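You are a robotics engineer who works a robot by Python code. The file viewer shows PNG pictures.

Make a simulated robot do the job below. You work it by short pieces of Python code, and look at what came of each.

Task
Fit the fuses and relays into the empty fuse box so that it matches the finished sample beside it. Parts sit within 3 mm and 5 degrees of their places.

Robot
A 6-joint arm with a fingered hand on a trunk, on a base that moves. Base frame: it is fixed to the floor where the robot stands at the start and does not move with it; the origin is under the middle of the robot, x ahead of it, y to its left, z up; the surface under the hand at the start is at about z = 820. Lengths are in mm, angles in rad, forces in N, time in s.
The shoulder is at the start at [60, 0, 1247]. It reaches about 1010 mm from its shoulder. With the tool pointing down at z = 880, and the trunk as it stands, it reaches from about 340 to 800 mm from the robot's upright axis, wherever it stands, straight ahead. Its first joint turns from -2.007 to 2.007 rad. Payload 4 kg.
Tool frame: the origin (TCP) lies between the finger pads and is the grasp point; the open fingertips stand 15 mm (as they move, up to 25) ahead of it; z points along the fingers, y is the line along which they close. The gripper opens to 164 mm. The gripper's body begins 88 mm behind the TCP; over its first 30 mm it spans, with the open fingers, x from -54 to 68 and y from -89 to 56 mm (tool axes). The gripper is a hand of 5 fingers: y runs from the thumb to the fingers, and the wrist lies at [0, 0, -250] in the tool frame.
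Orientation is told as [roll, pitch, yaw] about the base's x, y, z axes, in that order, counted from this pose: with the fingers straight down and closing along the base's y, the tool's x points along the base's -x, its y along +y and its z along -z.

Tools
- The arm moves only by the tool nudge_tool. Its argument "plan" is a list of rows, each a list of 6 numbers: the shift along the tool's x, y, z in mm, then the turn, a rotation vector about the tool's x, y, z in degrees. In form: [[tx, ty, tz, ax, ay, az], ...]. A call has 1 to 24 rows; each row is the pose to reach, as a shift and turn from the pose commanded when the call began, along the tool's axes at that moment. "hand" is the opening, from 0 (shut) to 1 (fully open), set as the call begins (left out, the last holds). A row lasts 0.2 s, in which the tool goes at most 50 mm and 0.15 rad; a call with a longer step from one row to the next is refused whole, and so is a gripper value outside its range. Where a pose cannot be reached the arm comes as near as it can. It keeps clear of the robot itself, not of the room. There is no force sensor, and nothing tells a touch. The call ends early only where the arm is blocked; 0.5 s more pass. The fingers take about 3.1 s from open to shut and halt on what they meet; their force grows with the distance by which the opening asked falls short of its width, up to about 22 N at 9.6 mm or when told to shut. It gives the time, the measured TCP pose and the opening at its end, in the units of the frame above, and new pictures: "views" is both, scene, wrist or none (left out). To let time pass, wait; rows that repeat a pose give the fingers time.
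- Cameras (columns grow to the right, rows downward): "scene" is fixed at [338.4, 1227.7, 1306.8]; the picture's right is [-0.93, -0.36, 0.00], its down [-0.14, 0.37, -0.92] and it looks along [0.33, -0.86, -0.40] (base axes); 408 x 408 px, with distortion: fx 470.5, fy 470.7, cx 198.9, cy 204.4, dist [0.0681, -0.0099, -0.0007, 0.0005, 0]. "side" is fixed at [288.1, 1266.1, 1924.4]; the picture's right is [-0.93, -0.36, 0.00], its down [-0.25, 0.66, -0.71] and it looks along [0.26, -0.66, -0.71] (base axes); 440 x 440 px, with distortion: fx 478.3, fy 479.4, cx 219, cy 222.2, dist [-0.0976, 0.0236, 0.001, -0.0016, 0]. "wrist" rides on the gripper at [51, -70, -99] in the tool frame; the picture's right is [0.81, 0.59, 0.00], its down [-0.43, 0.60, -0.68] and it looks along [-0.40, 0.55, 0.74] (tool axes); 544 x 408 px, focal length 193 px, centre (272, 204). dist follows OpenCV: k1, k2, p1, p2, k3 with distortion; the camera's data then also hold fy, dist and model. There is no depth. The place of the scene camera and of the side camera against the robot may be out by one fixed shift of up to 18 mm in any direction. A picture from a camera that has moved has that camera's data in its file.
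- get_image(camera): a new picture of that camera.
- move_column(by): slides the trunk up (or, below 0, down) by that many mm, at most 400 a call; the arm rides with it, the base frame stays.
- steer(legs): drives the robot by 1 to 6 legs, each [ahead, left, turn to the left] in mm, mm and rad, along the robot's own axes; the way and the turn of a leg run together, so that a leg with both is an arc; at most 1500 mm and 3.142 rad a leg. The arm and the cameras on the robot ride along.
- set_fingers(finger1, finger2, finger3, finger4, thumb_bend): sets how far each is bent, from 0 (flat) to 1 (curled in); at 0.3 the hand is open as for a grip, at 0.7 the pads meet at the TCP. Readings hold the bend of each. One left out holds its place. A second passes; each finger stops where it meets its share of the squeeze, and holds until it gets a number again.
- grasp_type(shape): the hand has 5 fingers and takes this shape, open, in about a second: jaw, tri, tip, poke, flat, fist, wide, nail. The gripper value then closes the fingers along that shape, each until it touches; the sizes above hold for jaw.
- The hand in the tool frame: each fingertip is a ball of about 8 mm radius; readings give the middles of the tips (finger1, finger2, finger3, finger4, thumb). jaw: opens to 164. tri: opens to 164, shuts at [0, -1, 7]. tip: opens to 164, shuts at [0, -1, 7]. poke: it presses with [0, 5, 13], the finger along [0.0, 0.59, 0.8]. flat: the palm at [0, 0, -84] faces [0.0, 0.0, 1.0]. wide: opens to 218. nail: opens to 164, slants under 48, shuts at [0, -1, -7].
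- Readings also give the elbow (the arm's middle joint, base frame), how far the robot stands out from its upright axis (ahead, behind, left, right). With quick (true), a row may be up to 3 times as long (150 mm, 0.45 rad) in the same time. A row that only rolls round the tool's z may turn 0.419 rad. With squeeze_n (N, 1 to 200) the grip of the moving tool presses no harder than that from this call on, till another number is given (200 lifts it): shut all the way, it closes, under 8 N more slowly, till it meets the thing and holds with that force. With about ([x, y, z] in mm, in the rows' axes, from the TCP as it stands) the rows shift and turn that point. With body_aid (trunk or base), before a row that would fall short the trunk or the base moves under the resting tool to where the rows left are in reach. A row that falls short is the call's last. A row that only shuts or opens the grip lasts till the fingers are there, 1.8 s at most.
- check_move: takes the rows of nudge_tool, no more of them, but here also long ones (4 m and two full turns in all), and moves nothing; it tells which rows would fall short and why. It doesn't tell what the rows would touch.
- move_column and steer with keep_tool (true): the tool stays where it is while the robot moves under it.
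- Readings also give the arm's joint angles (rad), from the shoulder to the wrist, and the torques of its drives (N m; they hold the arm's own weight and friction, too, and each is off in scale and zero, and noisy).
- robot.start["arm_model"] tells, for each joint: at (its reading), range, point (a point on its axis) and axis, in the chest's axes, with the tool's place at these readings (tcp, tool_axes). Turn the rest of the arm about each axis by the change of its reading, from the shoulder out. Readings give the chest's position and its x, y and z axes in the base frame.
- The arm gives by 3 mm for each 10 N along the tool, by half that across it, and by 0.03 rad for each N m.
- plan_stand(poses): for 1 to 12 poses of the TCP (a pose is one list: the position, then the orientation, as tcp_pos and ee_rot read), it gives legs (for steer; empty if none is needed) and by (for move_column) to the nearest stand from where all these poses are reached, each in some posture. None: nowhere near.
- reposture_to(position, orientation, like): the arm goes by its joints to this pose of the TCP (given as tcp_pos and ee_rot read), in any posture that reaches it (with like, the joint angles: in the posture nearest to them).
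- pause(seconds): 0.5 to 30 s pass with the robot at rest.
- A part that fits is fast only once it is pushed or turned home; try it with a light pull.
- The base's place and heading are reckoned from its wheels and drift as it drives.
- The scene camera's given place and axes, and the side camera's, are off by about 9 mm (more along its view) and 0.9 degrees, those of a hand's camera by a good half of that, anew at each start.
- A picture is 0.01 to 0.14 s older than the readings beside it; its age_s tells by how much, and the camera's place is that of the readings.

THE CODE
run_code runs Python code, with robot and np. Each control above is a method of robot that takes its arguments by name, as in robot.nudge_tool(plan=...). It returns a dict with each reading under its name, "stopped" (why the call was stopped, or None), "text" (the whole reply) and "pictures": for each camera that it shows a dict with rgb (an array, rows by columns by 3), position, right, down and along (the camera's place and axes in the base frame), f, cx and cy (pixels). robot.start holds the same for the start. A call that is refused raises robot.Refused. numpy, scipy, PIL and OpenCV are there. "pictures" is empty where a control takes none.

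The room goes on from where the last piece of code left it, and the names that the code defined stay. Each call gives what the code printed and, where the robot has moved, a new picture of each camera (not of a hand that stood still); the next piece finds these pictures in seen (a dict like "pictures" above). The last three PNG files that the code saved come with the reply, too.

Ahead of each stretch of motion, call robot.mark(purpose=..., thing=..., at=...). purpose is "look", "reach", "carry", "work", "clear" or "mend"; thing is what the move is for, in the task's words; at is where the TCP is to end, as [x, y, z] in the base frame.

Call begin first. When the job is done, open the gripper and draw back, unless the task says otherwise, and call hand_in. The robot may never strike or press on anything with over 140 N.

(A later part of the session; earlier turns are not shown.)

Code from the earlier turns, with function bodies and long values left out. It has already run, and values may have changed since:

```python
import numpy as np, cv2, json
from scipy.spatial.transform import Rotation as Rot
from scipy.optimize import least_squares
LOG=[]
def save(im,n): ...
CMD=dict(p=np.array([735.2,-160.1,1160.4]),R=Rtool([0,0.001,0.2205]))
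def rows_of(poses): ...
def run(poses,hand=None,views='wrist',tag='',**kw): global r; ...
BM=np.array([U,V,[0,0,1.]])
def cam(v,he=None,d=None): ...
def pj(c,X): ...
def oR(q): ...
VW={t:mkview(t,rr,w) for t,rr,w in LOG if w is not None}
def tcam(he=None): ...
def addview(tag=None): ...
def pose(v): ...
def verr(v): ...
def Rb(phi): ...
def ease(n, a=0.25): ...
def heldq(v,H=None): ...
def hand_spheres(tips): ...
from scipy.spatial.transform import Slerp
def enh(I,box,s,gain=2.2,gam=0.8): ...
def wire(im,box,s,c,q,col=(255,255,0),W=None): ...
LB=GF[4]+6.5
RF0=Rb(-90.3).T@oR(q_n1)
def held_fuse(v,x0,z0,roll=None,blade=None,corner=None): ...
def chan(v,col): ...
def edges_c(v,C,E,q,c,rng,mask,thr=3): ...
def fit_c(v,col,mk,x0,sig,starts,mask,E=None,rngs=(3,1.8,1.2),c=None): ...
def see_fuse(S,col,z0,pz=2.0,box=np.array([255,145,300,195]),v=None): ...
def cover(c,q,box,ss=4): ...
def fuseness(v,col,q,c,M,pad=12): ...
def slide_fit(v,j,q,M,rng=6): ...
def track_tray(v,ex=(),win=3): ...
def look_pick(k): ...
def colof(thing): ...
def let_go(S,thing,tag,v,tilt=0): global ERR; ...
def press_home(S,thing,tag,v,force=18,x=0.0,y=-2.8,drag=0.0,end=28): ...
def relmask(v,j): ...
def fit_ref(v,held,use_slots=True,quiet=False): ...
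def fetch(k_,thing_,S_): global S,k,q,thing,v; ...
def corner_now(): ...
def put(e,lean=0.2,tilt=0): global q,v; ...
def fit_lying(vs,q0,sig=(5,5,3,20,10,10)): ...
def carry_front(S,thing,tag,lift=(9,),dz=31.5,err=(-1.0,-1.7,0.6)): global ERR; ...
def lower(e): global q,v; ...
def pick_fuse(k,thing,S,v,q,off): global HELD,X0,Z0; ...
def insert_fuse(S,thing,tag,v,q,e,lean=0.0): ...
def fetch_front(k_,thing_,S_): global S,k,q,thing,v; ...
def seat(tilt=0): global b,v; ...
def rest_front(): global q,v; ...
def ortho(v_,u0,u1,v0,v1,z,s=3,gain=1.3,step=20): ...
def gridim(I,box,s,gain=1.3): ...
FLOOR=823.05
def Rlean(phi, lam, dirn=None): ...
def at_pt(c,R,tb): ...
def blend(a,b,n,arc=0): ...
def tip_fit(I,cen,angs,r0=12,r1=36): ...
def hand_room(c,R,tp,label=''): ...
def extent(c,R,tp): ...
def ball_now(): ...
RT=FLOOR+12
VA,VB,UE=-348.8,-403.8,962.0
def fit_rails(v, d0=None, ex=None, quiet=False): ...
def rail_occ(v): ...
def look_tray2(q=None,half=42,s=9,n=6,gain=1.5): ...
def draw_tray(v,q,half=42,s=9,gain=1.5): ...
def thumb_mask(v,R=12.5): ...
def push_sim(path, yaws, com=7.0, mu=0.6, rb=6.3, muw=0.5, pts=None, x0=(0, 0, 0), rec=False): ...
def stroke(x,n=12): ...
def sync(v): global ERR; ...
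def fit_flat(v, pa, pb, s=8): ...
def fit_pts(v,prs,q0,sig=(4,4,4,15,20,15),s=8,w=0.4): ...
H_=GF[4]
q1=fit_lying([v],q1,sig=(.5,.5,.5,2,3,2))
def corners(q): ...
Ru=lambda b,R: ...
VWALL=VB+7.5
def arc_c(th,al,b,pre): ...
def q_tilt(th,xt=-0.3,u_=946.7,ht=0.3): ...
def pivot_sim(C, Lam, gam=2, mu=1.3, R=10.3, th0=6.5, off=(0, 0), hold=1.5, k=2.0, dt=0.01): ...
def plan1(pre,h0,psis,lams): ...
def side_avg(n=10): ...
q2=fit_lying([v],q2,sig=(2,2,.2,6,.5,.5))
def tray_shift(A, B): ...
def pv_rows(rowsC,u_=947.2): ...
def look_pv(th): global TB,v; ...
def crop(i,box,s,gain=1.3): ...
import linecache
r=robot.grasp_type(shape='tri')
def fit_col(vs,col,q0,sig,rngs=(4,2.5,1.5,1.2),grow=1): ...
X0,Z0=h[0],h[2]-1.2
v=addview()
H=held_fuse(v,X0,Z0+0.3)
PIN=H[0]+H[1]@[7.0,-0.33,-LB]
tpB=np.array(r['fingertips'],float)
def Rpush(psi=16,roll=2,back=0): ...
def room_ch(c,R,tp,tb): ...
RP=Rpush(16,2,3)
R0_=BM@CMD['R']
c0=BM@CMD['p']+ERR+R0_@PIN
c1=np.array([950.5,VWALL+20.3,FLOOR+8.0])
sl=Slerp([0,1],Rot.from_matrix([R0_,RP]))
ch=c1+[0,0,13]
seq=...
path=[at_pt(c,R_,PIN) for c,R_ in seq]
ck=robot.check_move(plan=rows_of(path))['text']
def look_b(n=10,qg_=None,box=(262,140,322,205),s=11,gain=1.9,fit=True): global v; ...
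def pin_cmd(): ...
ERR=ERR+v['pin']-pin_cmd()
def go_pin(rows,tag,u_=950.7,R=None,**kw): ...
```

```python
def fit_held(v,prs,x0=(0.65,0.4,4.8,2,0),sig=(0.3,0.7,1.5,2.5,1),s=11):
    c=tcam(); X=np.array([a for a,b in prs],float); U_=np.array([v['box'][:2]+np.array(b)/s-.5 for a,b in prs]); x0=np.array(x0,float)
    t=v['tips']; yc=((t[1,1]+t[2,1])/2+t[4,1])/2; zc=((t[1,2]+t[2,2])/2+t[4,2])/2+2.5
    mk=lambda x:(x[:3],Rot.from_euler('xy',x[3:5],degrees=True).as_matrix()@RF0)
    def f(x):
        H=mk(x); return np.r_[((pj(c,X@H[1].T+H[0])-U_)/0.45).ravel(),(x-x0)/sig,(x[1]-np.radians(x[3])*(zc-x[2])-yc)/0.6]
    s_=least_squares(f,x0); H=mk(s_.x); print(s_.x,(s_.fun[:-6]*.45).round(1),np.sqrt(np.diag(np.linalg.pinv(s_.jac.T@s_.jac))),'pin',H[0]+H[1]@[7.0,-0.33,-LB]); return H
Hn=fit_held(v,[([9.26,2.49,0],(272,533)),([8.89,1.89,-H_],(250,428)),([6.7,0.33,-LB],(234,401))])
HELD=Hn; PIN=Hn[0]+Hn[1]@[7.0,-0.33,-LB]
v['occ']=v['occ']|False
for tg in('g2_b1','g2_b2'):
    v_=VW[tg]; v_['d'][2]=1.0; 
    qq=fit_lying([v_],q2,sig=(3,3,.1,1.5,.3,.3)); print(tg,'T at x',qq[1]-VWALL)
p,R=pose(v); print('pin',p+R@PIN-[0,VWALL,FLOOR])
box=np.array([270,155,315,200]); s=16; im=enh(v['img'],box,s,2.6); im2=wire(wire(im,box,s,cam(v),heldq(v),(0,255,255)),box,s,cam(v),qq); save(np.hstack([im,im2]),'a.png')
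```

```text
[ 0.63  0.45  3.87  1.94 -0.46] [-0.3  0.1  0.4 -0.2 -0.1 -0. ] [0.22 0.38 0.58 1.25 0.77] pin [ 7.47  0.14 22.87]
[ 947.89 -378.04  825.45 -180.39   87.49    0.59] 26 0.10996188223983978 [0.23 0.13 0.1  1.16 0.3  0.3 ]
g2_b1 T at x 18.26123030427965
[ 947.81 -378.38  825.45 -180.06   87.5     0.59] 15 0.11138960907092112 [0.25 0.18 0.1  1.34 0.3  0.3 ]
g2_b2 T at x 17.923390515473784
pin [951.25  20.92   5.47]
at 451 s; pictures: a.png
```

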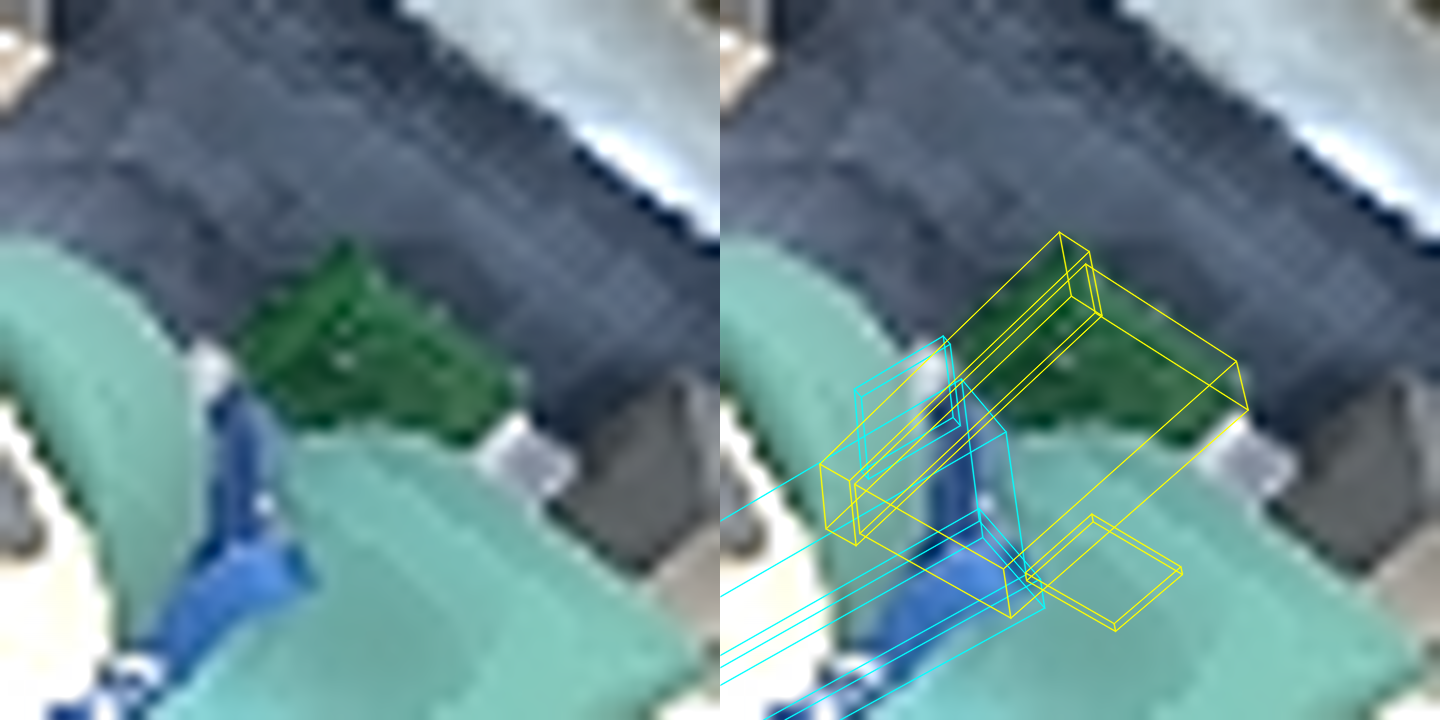

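```python
tpB=np.array(r['fingertips'],float); print(tpB)
for back in(0,3,5,7):
    R_=Rpush(16,2,back); print(back,'blue axis',(R_@HELD[1][:,2]).round(3))
    for x,h in((19.3,0),(17.4,0),(16.8,3)): print('   ',x,h,room_ch(np.array([951,VWALL+x,FLOOR+h]),R_,tpB,PIN))
def edge_xy(th,pre=0,xT=18.1):
    # lower edge of the green cap when the fuse is tipped by th about its blade tips
    t=np.radians(th); ft=np.array([xT-LB,np.interp(th,[2.5,30],[1.65,0.4])])
    return ft+(LB-pre)*np.array([np.cos(t),np.sin(t)])+2.45*np.array([np.sin(t),-np.cos(t)])
print([ (t,edge_xy(t).round(1).tolist()) for t in(2.5,10,20,30,40,50,60,70,82)])
```

```text
[[ 98.9 -31.8   1.5]
 [  5.7   6.9   5.7]
 [ -5.5   6.8   6.4]
 [-91.2 -30.9   4.2]
 [  0.3  -6.6   5.1]]
0 blue axis [ 0.03 -0.04  1.  ]
    19.3 0 {'A': (-0.4, 5), 'B': (-0.2, 2), 'rim': (10.3, 2), 'low': [5.8, 5.2, 4.9, 9.6, 5.8], 'umax': 1059}
    17.4 0 {'A': (0.7, 5), 'B': (-1.3, 2), 'rim': (10.3, 2), 'low': [5.8, 5.2, 4.9, 9.6, 5.8], 'umax': 1059}
    16.8 3 {'A': (3.5, 5), 'B': (0.7, 2), 'rim': (11.8, 2), 'low': [8.8, 8.2, 7.9, 12.6, 8.8], 'umax': 1059}
3 blue axis [0.03 0.02 1.  ]
    19.3 0 {'A': (-1.7, 5), 'B': (1.0, 2), 'rim': (10.8, 2), 'low': [5.5, 5.5, 5.1, 6.6, 5.3], 'umax': 1059}
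    17.4 0 {'A': (-0.7, 5), 'B': (-0.2, 2), 'rim': (10.8, 2), 'low': [5.5, 5.5, 5.1, 6.6, 5.3], 'umax': 1059}
    16.8 3 {'A': (2.2, 5), 'B': (1.7, 2), 'rim': (12.2, 2), 'low': [8.5, 8.5, 8.1, 9.6, 8.3], 'umax': 1059}
5 blue axis [0.03 0.05 1.  ]
    19.3 0 {'A': (-2.5, 5), 'B': (1.8, 2), 'rim': (11.1, 2), 'low': [5.3, 5.7, 5.2, 4.5, 4.9], 'umax': 1059}
    17.4 0 {'A': (-1.6, 5), 'B': (0.5, 2), 'rim': (11.1, 2), 'low': [5.3, 5.7, 5.2, 4.5, 4.9], 'umax': 1059}
    16.8 3 {'A': (1.4, 5), 'B': (2.4, 2), 'rim': (12.4, 2), 'low': [8.3, 8.7, 8.2, 7.5, 7.9], 'umax': 1059}
7 blue axis [0.03 0.09 1.  ]
    19.3 0 {'A': (-3.3, 5), 'B': (2.6, 2), 'rim': (11.3, 2), 'low': [5.0, 5.9, 5.2, 2.4, 4.5], 'umax': 1059}
    17.4 0 {'A': (-2.4, 5), 'B': (1.2, 2), 'rim': (11.3, 2), 'low': [5.0, 5.9, 5.2, 2.4, 4.5], 'umax': 1059}
    16.8 3 {'A': (0.5, 5), 'B': (3.0, 2), 'rim': (12.6, 2), 'low': [8.0, 8.9, 8.2, 5.4, 7.5], 'umax': 1059}
[(2.5, [18.2, 0.0]), (10, [18.2, 2.2]), (20, [17.8, 5.0]), (30, [16.8, 7.7]), (40, [15.2, 10.7]), (50, [13.2, 13.3]), (60, [10.8, 15.6]), (70, [7.9, 17.4]), (82, [4.2, 18.8])]
at 451 s; pictures: none, as the robot has not moved
```

```python
v['pin']=pose(v)[0]+pose(v)[1]@PIN; ERR=ERR+v['pin']-pin_cmd(); print(ERR); SIDE3=side_avg()
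go_pin([(20.1,3.6),(19.0,1.7),(17.9,0.8),(17.1,0.3),(17.0,-1.2),(17.0,-2.3),(16.8,-0.6),(16.6,2.0),(16.0,4.9),(15.2,7.0)],'g2_b3',u_=951.2)
def q_th(th,xT=18.1,u_=947.85):
    t=np.radians(th); ft=np.array([xT-LB,np.interp(th,[2.5,30],[1.65,0.4])]); return np.array([u_,VWALL+ft[0]+LB*np.cos(t),FLOOR+ft[1]+LB*np.sin(t),180,90-th,0])
look_b(qg_=q_th(28),box=(270,150,320,200),s=14,gain=2.4); print('tray',tray_shift(SIDE3,side_avg()))
```

```text
[-0.37 -0.89  1.6 ]
g2_b3 t 453.5 stop None uvz [ 944.58 -378.98  852.3 ] err [-0.65 -2.17  0.89] rot [-0.03 -0.11  0.13] w 5.1
 rails: n 6 4 6 d [0.48 0.53 0.59] [-0.    0.    0.46] sig [0.31 0.37 0.9 ] rms 0.04 err [-0.47 -0.66  2.1 ] [ 0.01 -0.08  0.55]
 pin [951.17  15.5    7.51] tips [[5.7, 6.9, 5.7], [-5.5, 6.8, 6.4], [0.3, -6.6, 5.1]] w 5.1 tq [0.27, -27.56, 0.51, -9.42, -0.12, 0.09, 0.0]
tray -0.13873176
at 454 s; pictures: scene, wrist, side, a.png
```

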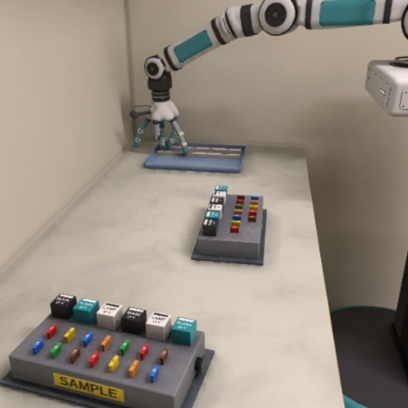

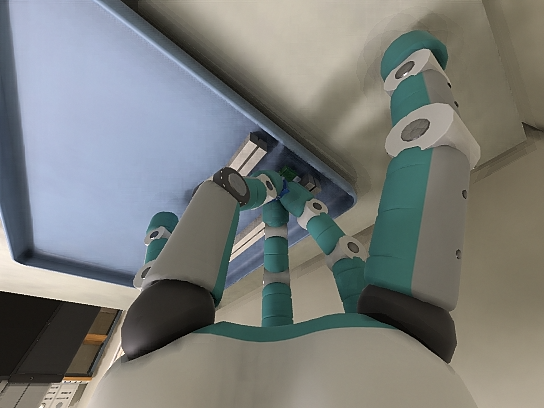

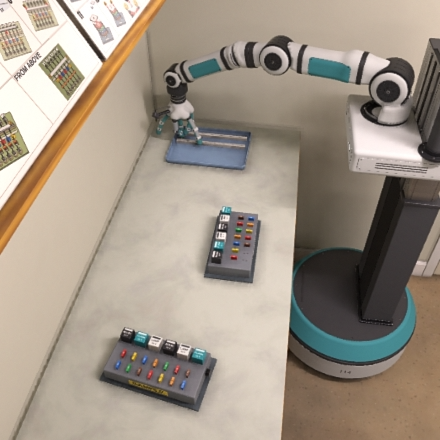

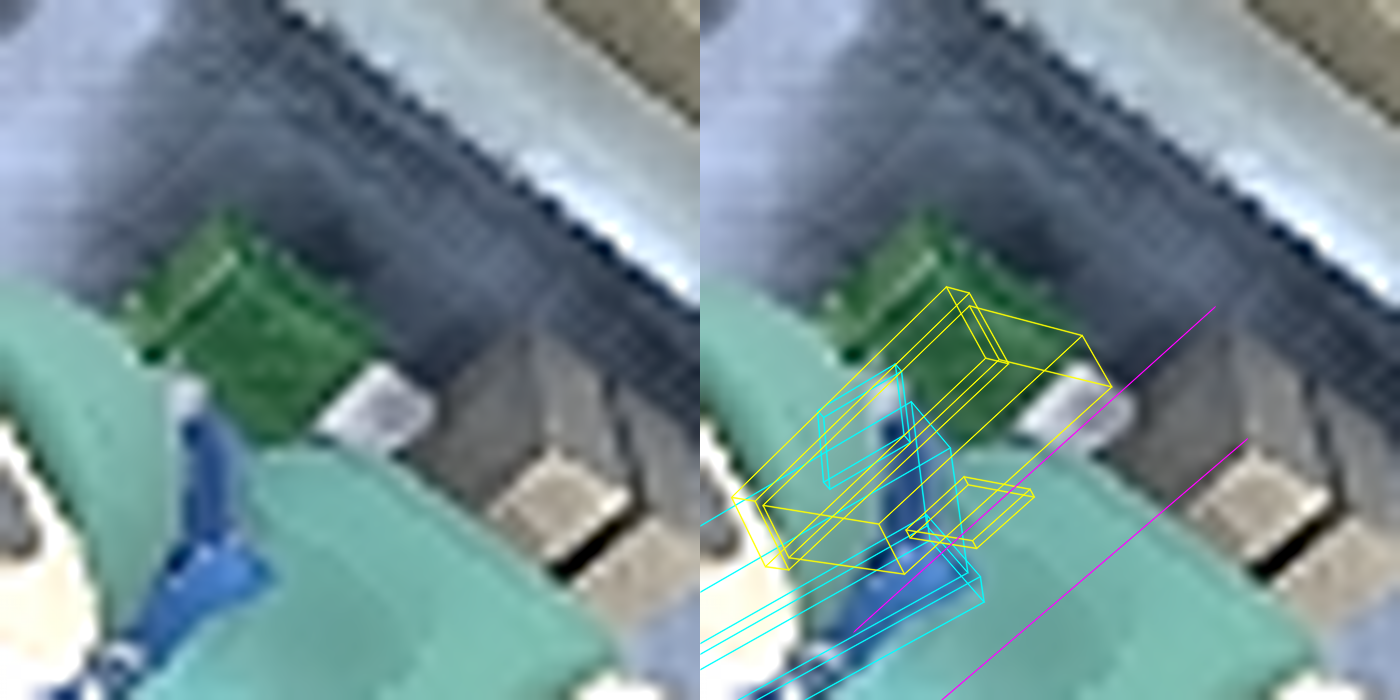

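```python
v['d'][2]=1.0
q3=fit_lying([v],qq,sig=(3,3,.1,3,.3,.3)); print('T at x',q3[1]-VWALL); q3b=fit_lying([v],qq,sig=(3,3,2,3,8,3))
box=np.array([270,150,320,200]); s=14
ims=[wire(enh(VW[t]['img'],box,s,2.4),box,s,cam(VW[t]),q_) for t,q_ in(('g2_b2',qq),('g2_b3',q3))]
save(np.hstack(ims),'a.png')
save(np.hstack([enh(VW[t]['img'],np.array([274,168,296,196]),24,2.2) for t in('g2_b1','g2_b2','g2_b3')]),'b.png')
```

```text
[ 947.74 -378.34  825.45 -181.69   87.49    0.59] 23 0.08293761013931603 [0.29 0.15 0.1  1.79 0.3  0.3 ]
T at x 17.959996841469376
[ 947.73 -378.32  825.45 -181.44   87.49    0.19] 23 0.06793567427876708 [0.74 0.82 1.72 1.89 3.29 2.8 ]
at 454 s; pictures: a.png, b.png
```

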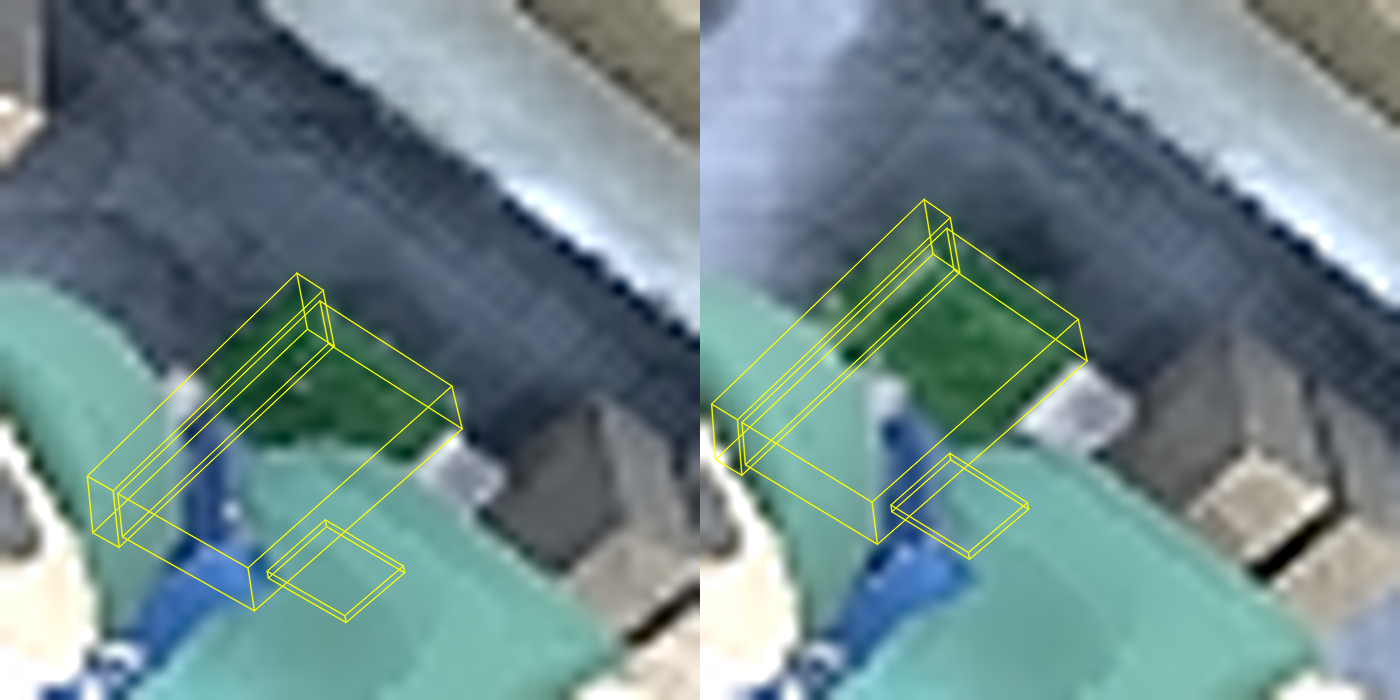

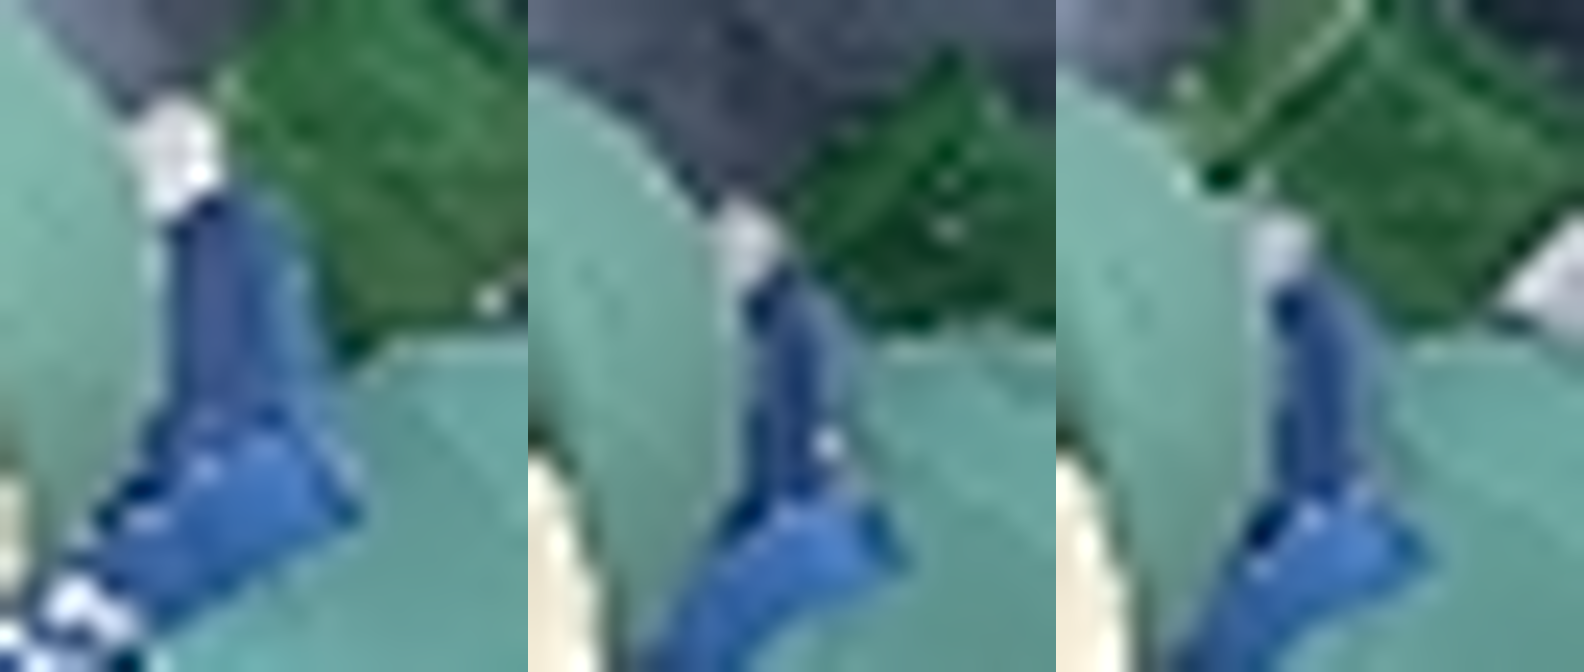

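```python
def ortho_f(v_,q,z,s=22,gain=1.7,ext=(-13,13,-4,24)):
    # top view in the lying fuse's own axes: columns along its long axis, rows from cap to blades
    R_=oR(q); a=np.arange(ext[0],ext[1],1/s); b=np.arange(ext[2],ext[3],1/s); A,B=np.meshgrid(a,b)
    ex=R_[:,0].copy(); ex[2]=0; ex/=np.linalg.norm(ex); ez=-R_[:,2].copy(); ez[2]=0; ez/=np.linalg.norm(ez)
    X=np.r_[q[:2],z]+A.reshape(-1,1)*ex+B.reshape(-1,1)*ez; P=pj(cam(v_),X).reshape(*A.shape,2).astype(np.float32)
    im=cv2.remap(np.asarray(v_['img'],np.float32),P[...,0],P[...,1],cv2.INTER_CUBIC); im=np.ascontiguousarray(np.clip(im*gain,0,255).astype(np.uint8))
    for bb in(0,12.44,18.94): im[int((bb-ext[2])*s),::5]=(255,255,0)
    return im
ims=[]
for tg,q_ in(('g2_dr2',q1),('g2_pv3',q2),('g2_pv5',q2)):
    q_=fit_lying([VW[tg]],q_,sig=(3,3,.1,3,.3,.3)); ims.append(ortho_f(VW[tg],q_,FLOOR+2.1))
save(np.hstack(ims),'a.png')
save(np.hstack([enh(VW[t]['img'],np.array([195,75,255,135]),10,1.7) for t in('g2_pv3','g2_pv5','g2_pv4')]),'b.png')
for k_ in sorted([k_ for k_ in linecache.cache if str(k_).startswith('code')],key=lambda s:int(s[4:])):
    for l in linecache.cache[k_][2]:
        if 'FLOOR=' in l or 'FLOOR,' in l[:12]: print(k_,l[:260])
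```

```text
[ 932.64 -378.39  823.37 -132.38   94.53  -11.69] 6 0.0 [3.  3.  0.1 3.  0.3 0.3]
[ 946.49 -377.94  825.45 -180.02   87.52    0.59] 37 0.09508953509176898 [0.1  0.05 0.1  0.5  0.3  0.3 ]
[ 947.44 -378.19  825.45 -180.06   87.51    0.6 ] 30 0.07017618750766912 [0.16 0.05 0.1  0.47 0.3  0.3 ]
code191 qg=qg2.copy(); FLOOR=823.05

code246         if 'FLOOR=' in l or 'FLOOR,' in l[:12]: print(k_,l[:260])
at 454 s; pictures: a.png, b.png
```

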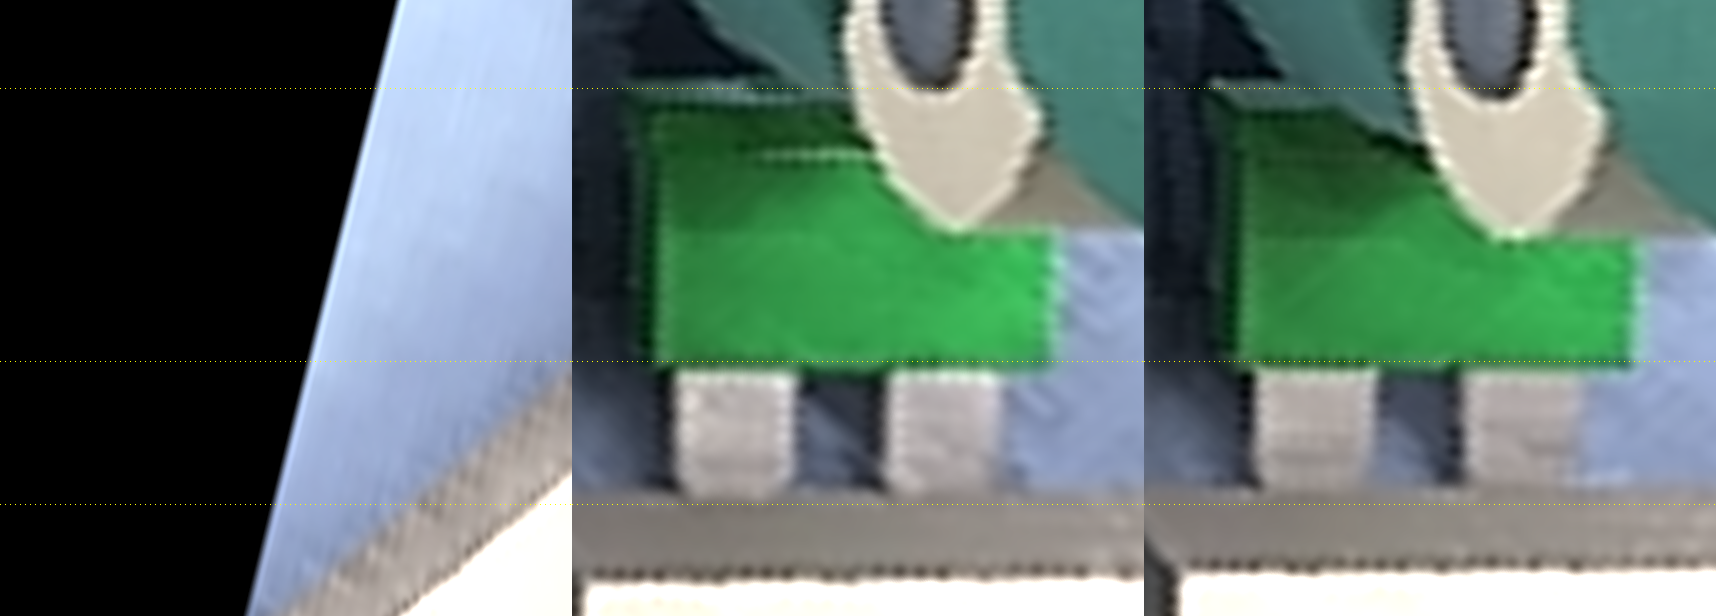

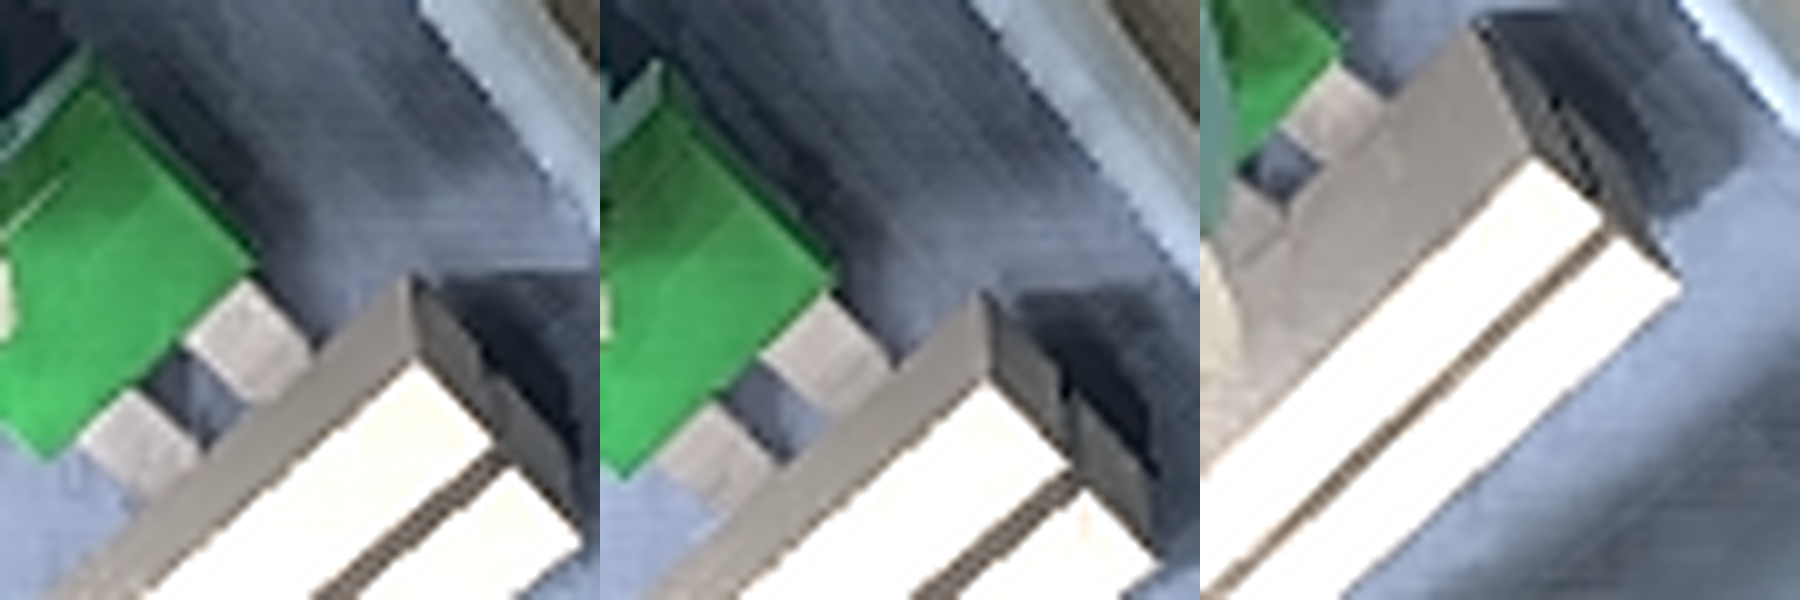

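```python
def wall_view(v_,vv,u0=932,u1=968,z0=819,z1=838,s=22,gain=1.7):
    a=np.arange(u0,u1,1/s); b=np.arange(z1,z0,-1/s); A,B=np.meshgrid(a,b); X=np.c_[A.ravel(),np.full(A.size,vv),B.ravel()]; P=pj(cam(v_),X).reshape(*A.shape,2).astype(np.float32)
    im=cv2.remap(np.asarray(v_['img'],np.float32),P[...,0],P[...,1],cv2.INTER_CUBIC); im=np.ascontiguousarray(np.clip(im*gain,0,255).astype(np.uint8))
    for z in(823,825,827,835): y=int((z1-z)*s); im[y,::6]=(255,255,0); cv2.putText(im,str(z),(0,y),0,.5,(255,0,0),1)
    cv2.putText(im,v_['tag'] if 'tag' in v_ else '',(60,15),0,.6,(255,0,0),2); return im
T_=('g2_pv2','g2_pv4','g2_pv6','g2_b3')
ims=[wall_view(VW[t],VWALL) for t in T_]; save(np.vstack([np.hstack(ims[:2]),np.hstack(ims[2:])]),'a.png')
print([(t,(cam(VW[t])[0]-[0,VWALL,FLOOR]).round(0)) for t in T_])
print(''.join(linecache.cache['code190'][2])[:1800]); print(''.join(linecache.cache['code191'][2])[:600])
```

```text
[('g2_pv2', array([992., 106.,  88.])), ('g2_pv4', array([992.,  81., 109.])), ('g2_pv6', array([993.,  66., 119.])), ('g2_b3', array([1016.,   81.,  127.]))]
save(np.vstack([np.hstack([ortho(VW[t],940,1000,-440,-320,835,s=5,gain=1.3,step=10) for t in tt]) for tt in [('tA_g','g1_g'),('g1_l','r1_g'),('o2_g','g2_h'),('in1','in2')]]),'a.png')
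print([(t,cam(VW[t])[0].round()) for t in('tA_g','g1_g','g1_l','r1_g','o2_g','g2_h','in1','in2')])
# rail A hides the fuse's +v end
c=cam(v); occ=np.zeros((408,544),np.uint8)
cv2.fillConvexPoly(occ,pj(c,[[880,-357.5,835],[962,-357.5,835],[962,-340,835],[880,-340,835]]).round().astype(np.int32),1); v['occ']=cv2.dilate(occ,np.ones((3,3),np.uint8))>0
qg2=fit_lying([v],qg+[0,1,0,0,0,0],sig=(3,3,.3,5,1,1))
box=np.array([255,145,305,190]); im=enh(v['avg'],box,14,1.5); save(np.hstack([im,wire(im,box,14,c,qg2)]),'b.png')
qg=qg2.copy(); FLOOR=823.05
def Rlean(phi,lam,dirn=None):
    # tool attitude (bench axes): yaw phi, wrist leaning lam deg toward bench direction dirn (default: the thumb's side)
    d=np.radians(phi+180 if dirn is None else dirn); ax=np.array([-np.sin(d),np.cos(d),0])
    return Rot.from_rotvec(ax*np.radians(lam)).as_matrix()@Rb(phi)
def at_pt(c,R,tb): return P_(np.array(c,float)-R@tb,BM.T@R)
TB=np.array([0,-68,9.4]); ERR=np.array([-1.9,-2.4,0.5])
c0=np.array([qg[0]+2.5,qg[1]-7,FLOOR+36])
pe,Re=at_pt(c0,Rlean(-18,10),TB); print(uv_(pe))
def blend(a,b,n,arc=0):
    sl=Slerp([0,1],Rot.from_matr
at 454 s; pictures: a.png
```

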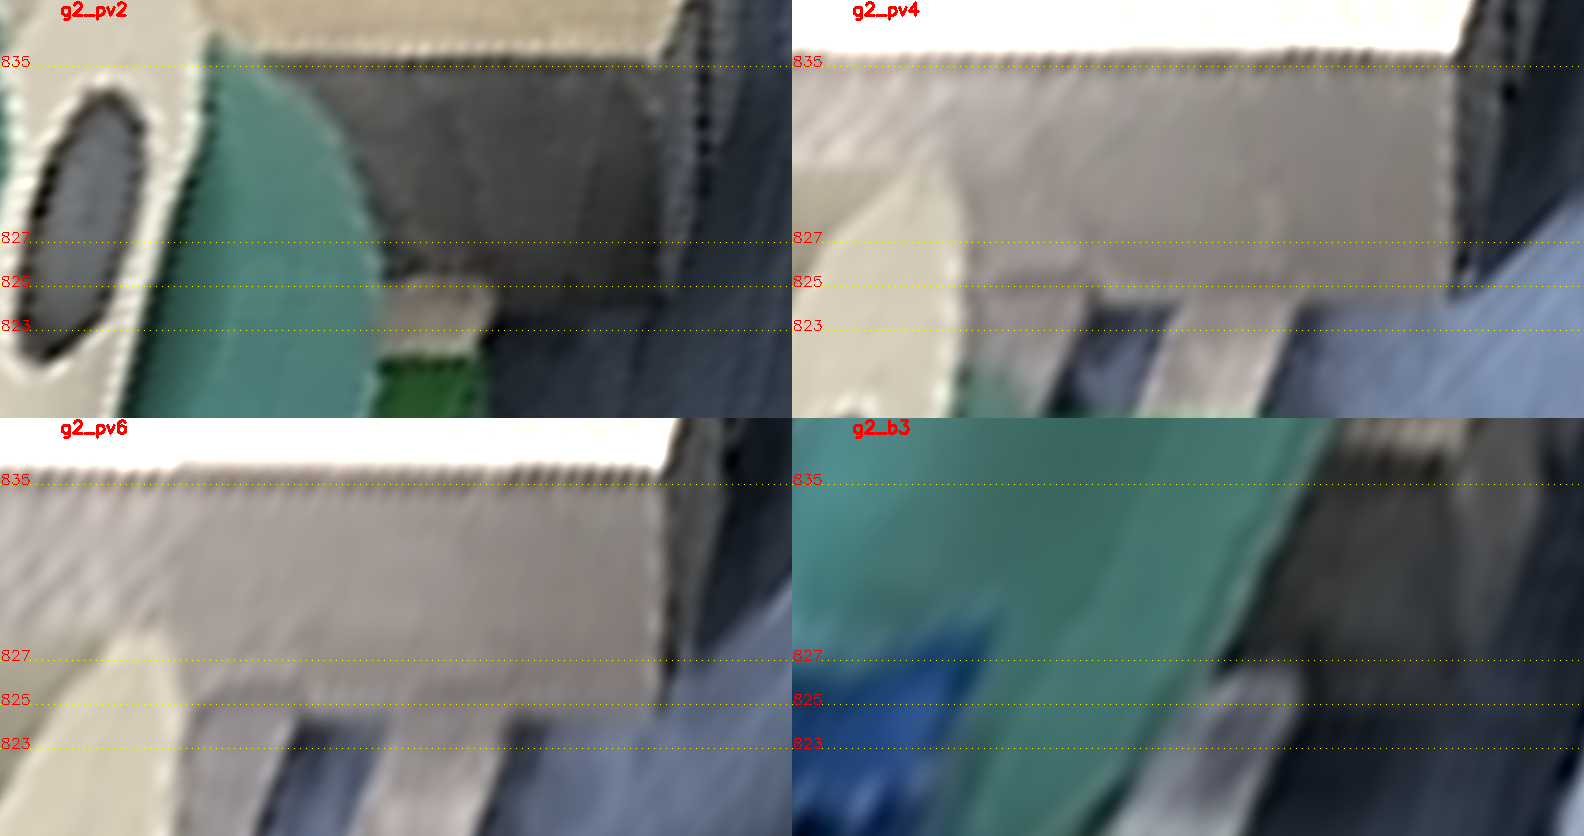

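```python
go_pin([(17.8,8.0),(20.6,7.0),(21.0,3.8),(20.2,1.7),(17.6,1.3),(15.4,1.2),(15.0,1.2)],'g2_b4',u_=951.2)
look_b(qg_=q3,box=(270,155,320,205),s=14,gain=2.6,n=14); print('tray',tray_shift(SIDE3,side_avg()))
save(np.hstack([enh(VW[t]['img'],np.array([274,168,296,196]),24,2.4) for t in('g2_b2','g2_b3','g2_b4')]),'b.png')
```

```text
g2_b4 t 455.2 stop None uvz [ 944.53 -378.25  847.  ] err [-0.69 -1.24  1.39] rot [0.18 0.   0.12] w 5.1
 rails: n 3 3 6 d [0.35 1.73 0.26] [ 0.  -0.   0.1] sig [0.55 1.14 0.94] rms 0.07 err [-0.86 -0.11  1.17] [0.17 0.02 0.27]
 pin [950.71  15.88   0.76] tips [[5.5, 7.0, 6.5], [-6.3, 6.7, 5.2], [0.3, -6.6, 5.1]] w 5.1 tq [0.92, -27.96, 0.29, -10.2, -0.29, -0.1, -0.04]
tray -0.9979262
at 455 s; pictures: scene, wrist, side, a.png, b.png
```

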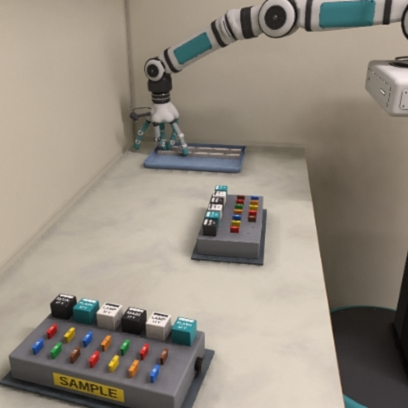

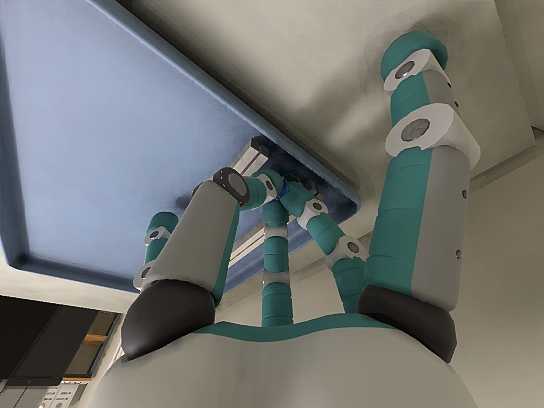

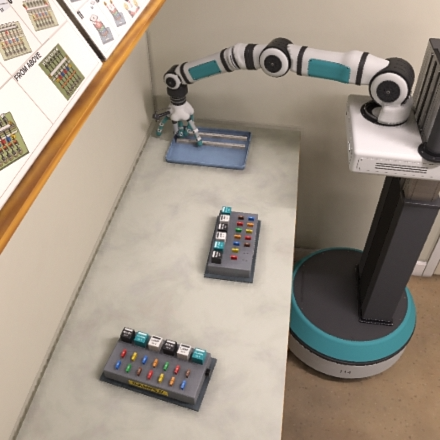

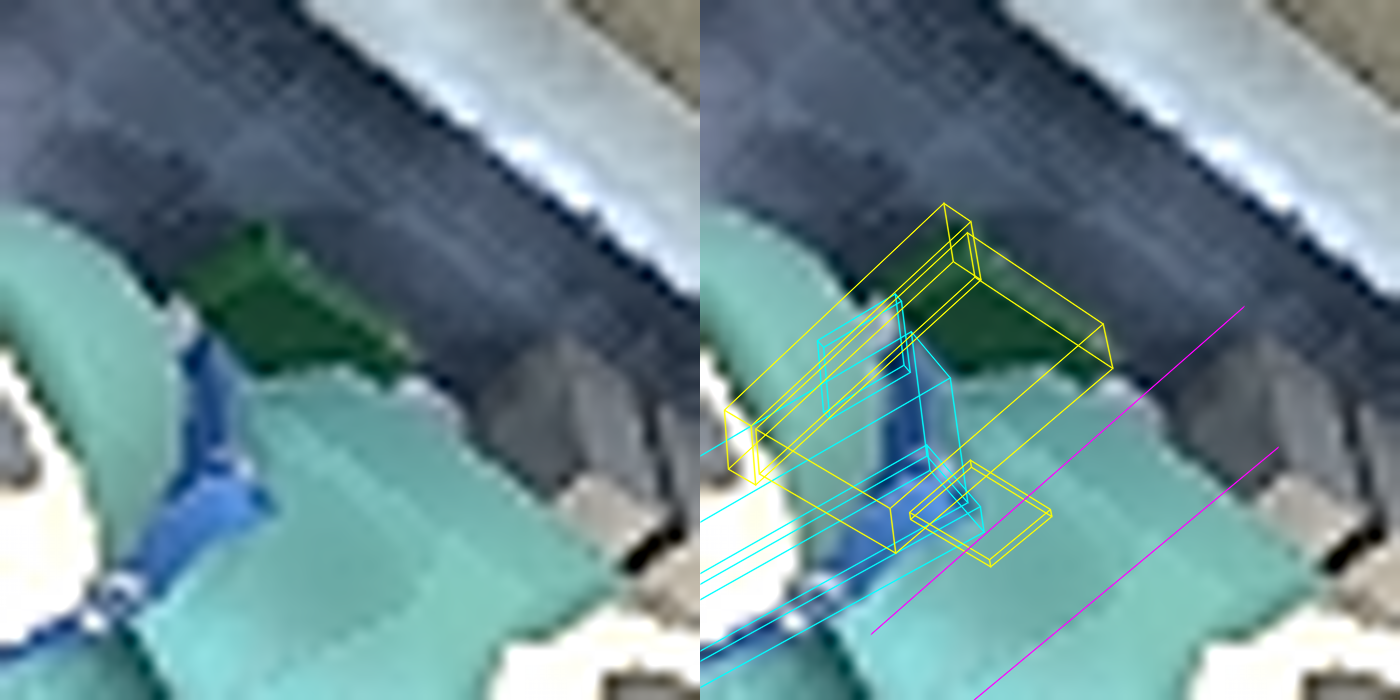

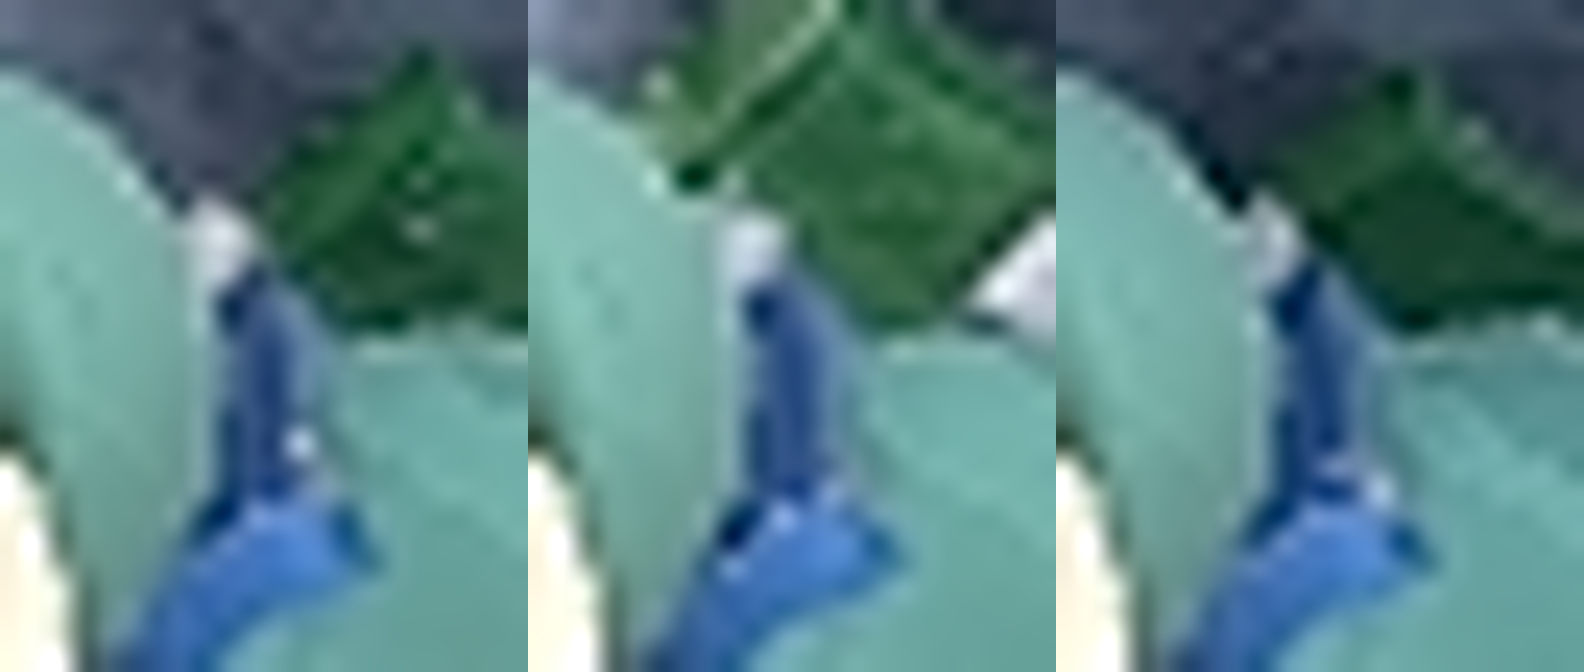

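```python
go_pin([(14.5,3.5),(13.3,6.5),(11.7,9.3)],'g2_b5',u_=951.2)
look_b(qg_=q_th(30,xT=18.3),box=(270,150,320,200),s=14,gain=2.4,n=14); print('tray',tray_shift(SIDE3,side_avg()))
```

```text
g2_b5 t 456.3 stop None uvz [ 944.41 -382.02  854.7 ] err [-0.81 -1.7   0.99] rot [ 0.05 -0.02  0.18] w 5.1
 rails: n 5 2 6 d [1.27 2.63 0.41] [-0.    0.    0.55] sig [0.3  0.33 0.9 ] rms 0.08 err [-0.38  1.02  1.82] [0.04 0.   0.72]
 pin [951.23  13.71   9.51] tips [[5.5, 7.0, 6.5], [-6.3, 6.7, 5.2], [0.3, -6.6, 5.1]] w 5.1 tq [0.66, -27.37, 0.15, -9.83, -0.14, 0.0, -0.05]
tray -1.438068
at 456 s; pictures: scene, wrist, side, a.png
```

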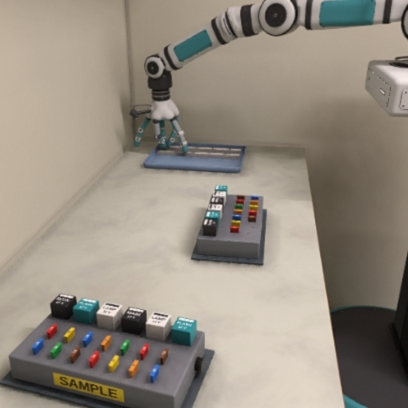

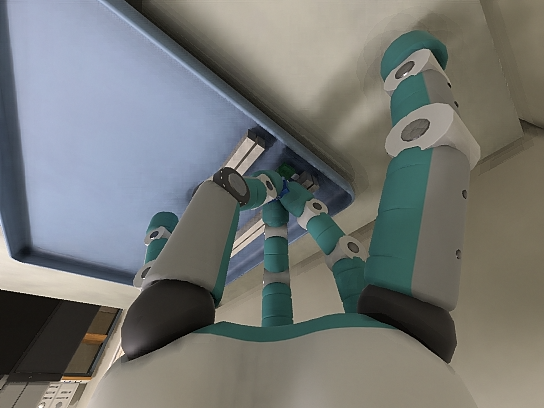

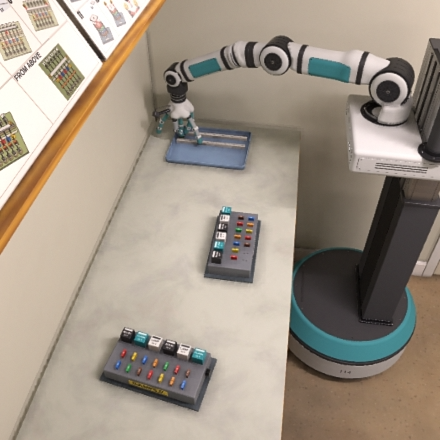

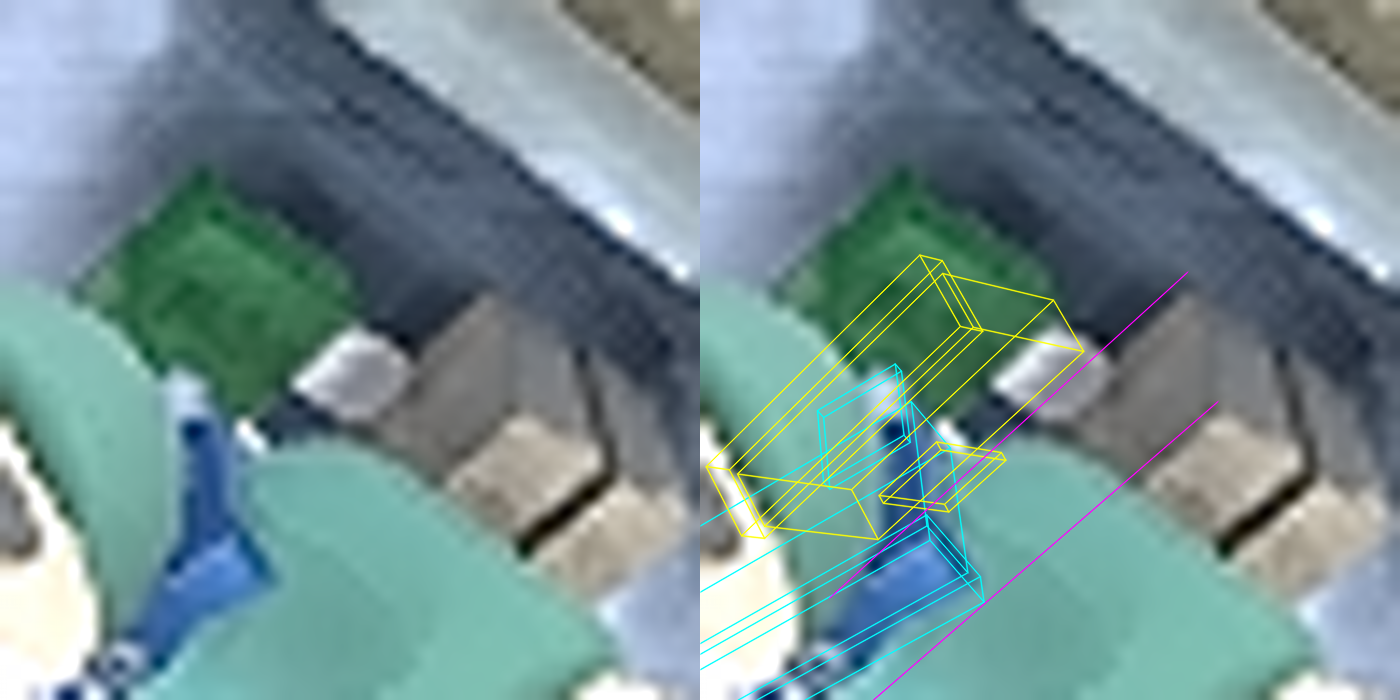

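```python
A=enh(VW['g2_b4']['img'],np.array([370,15,470,115]),7,1.3); B=enh(VW['g2_b2']['img'],np.array([390,0,490,100]),7,1.3)
C=enh(VW['g2_b4']['img'],np.array([130,195,200,265]),10,1.3); 
im=LOG[188][2]['rgb'].astype(np.float32); D=enh(im,np.array([275,185,345,255]),10,1.2)
save(np.vstack([np.hstack([A,B]),np.hstack([C,D])]),'a.png')
sc=np.mean([robot.get_image(camera='scene')['pictures']['scene']['rgb'] for _ in range(12)],0).astype(np.float32)
save(enh(sc,np.array([120,90,210,170]),10,1.1),'b.png')
```

```text
at 456 s; pictures: a.png, b.png
```

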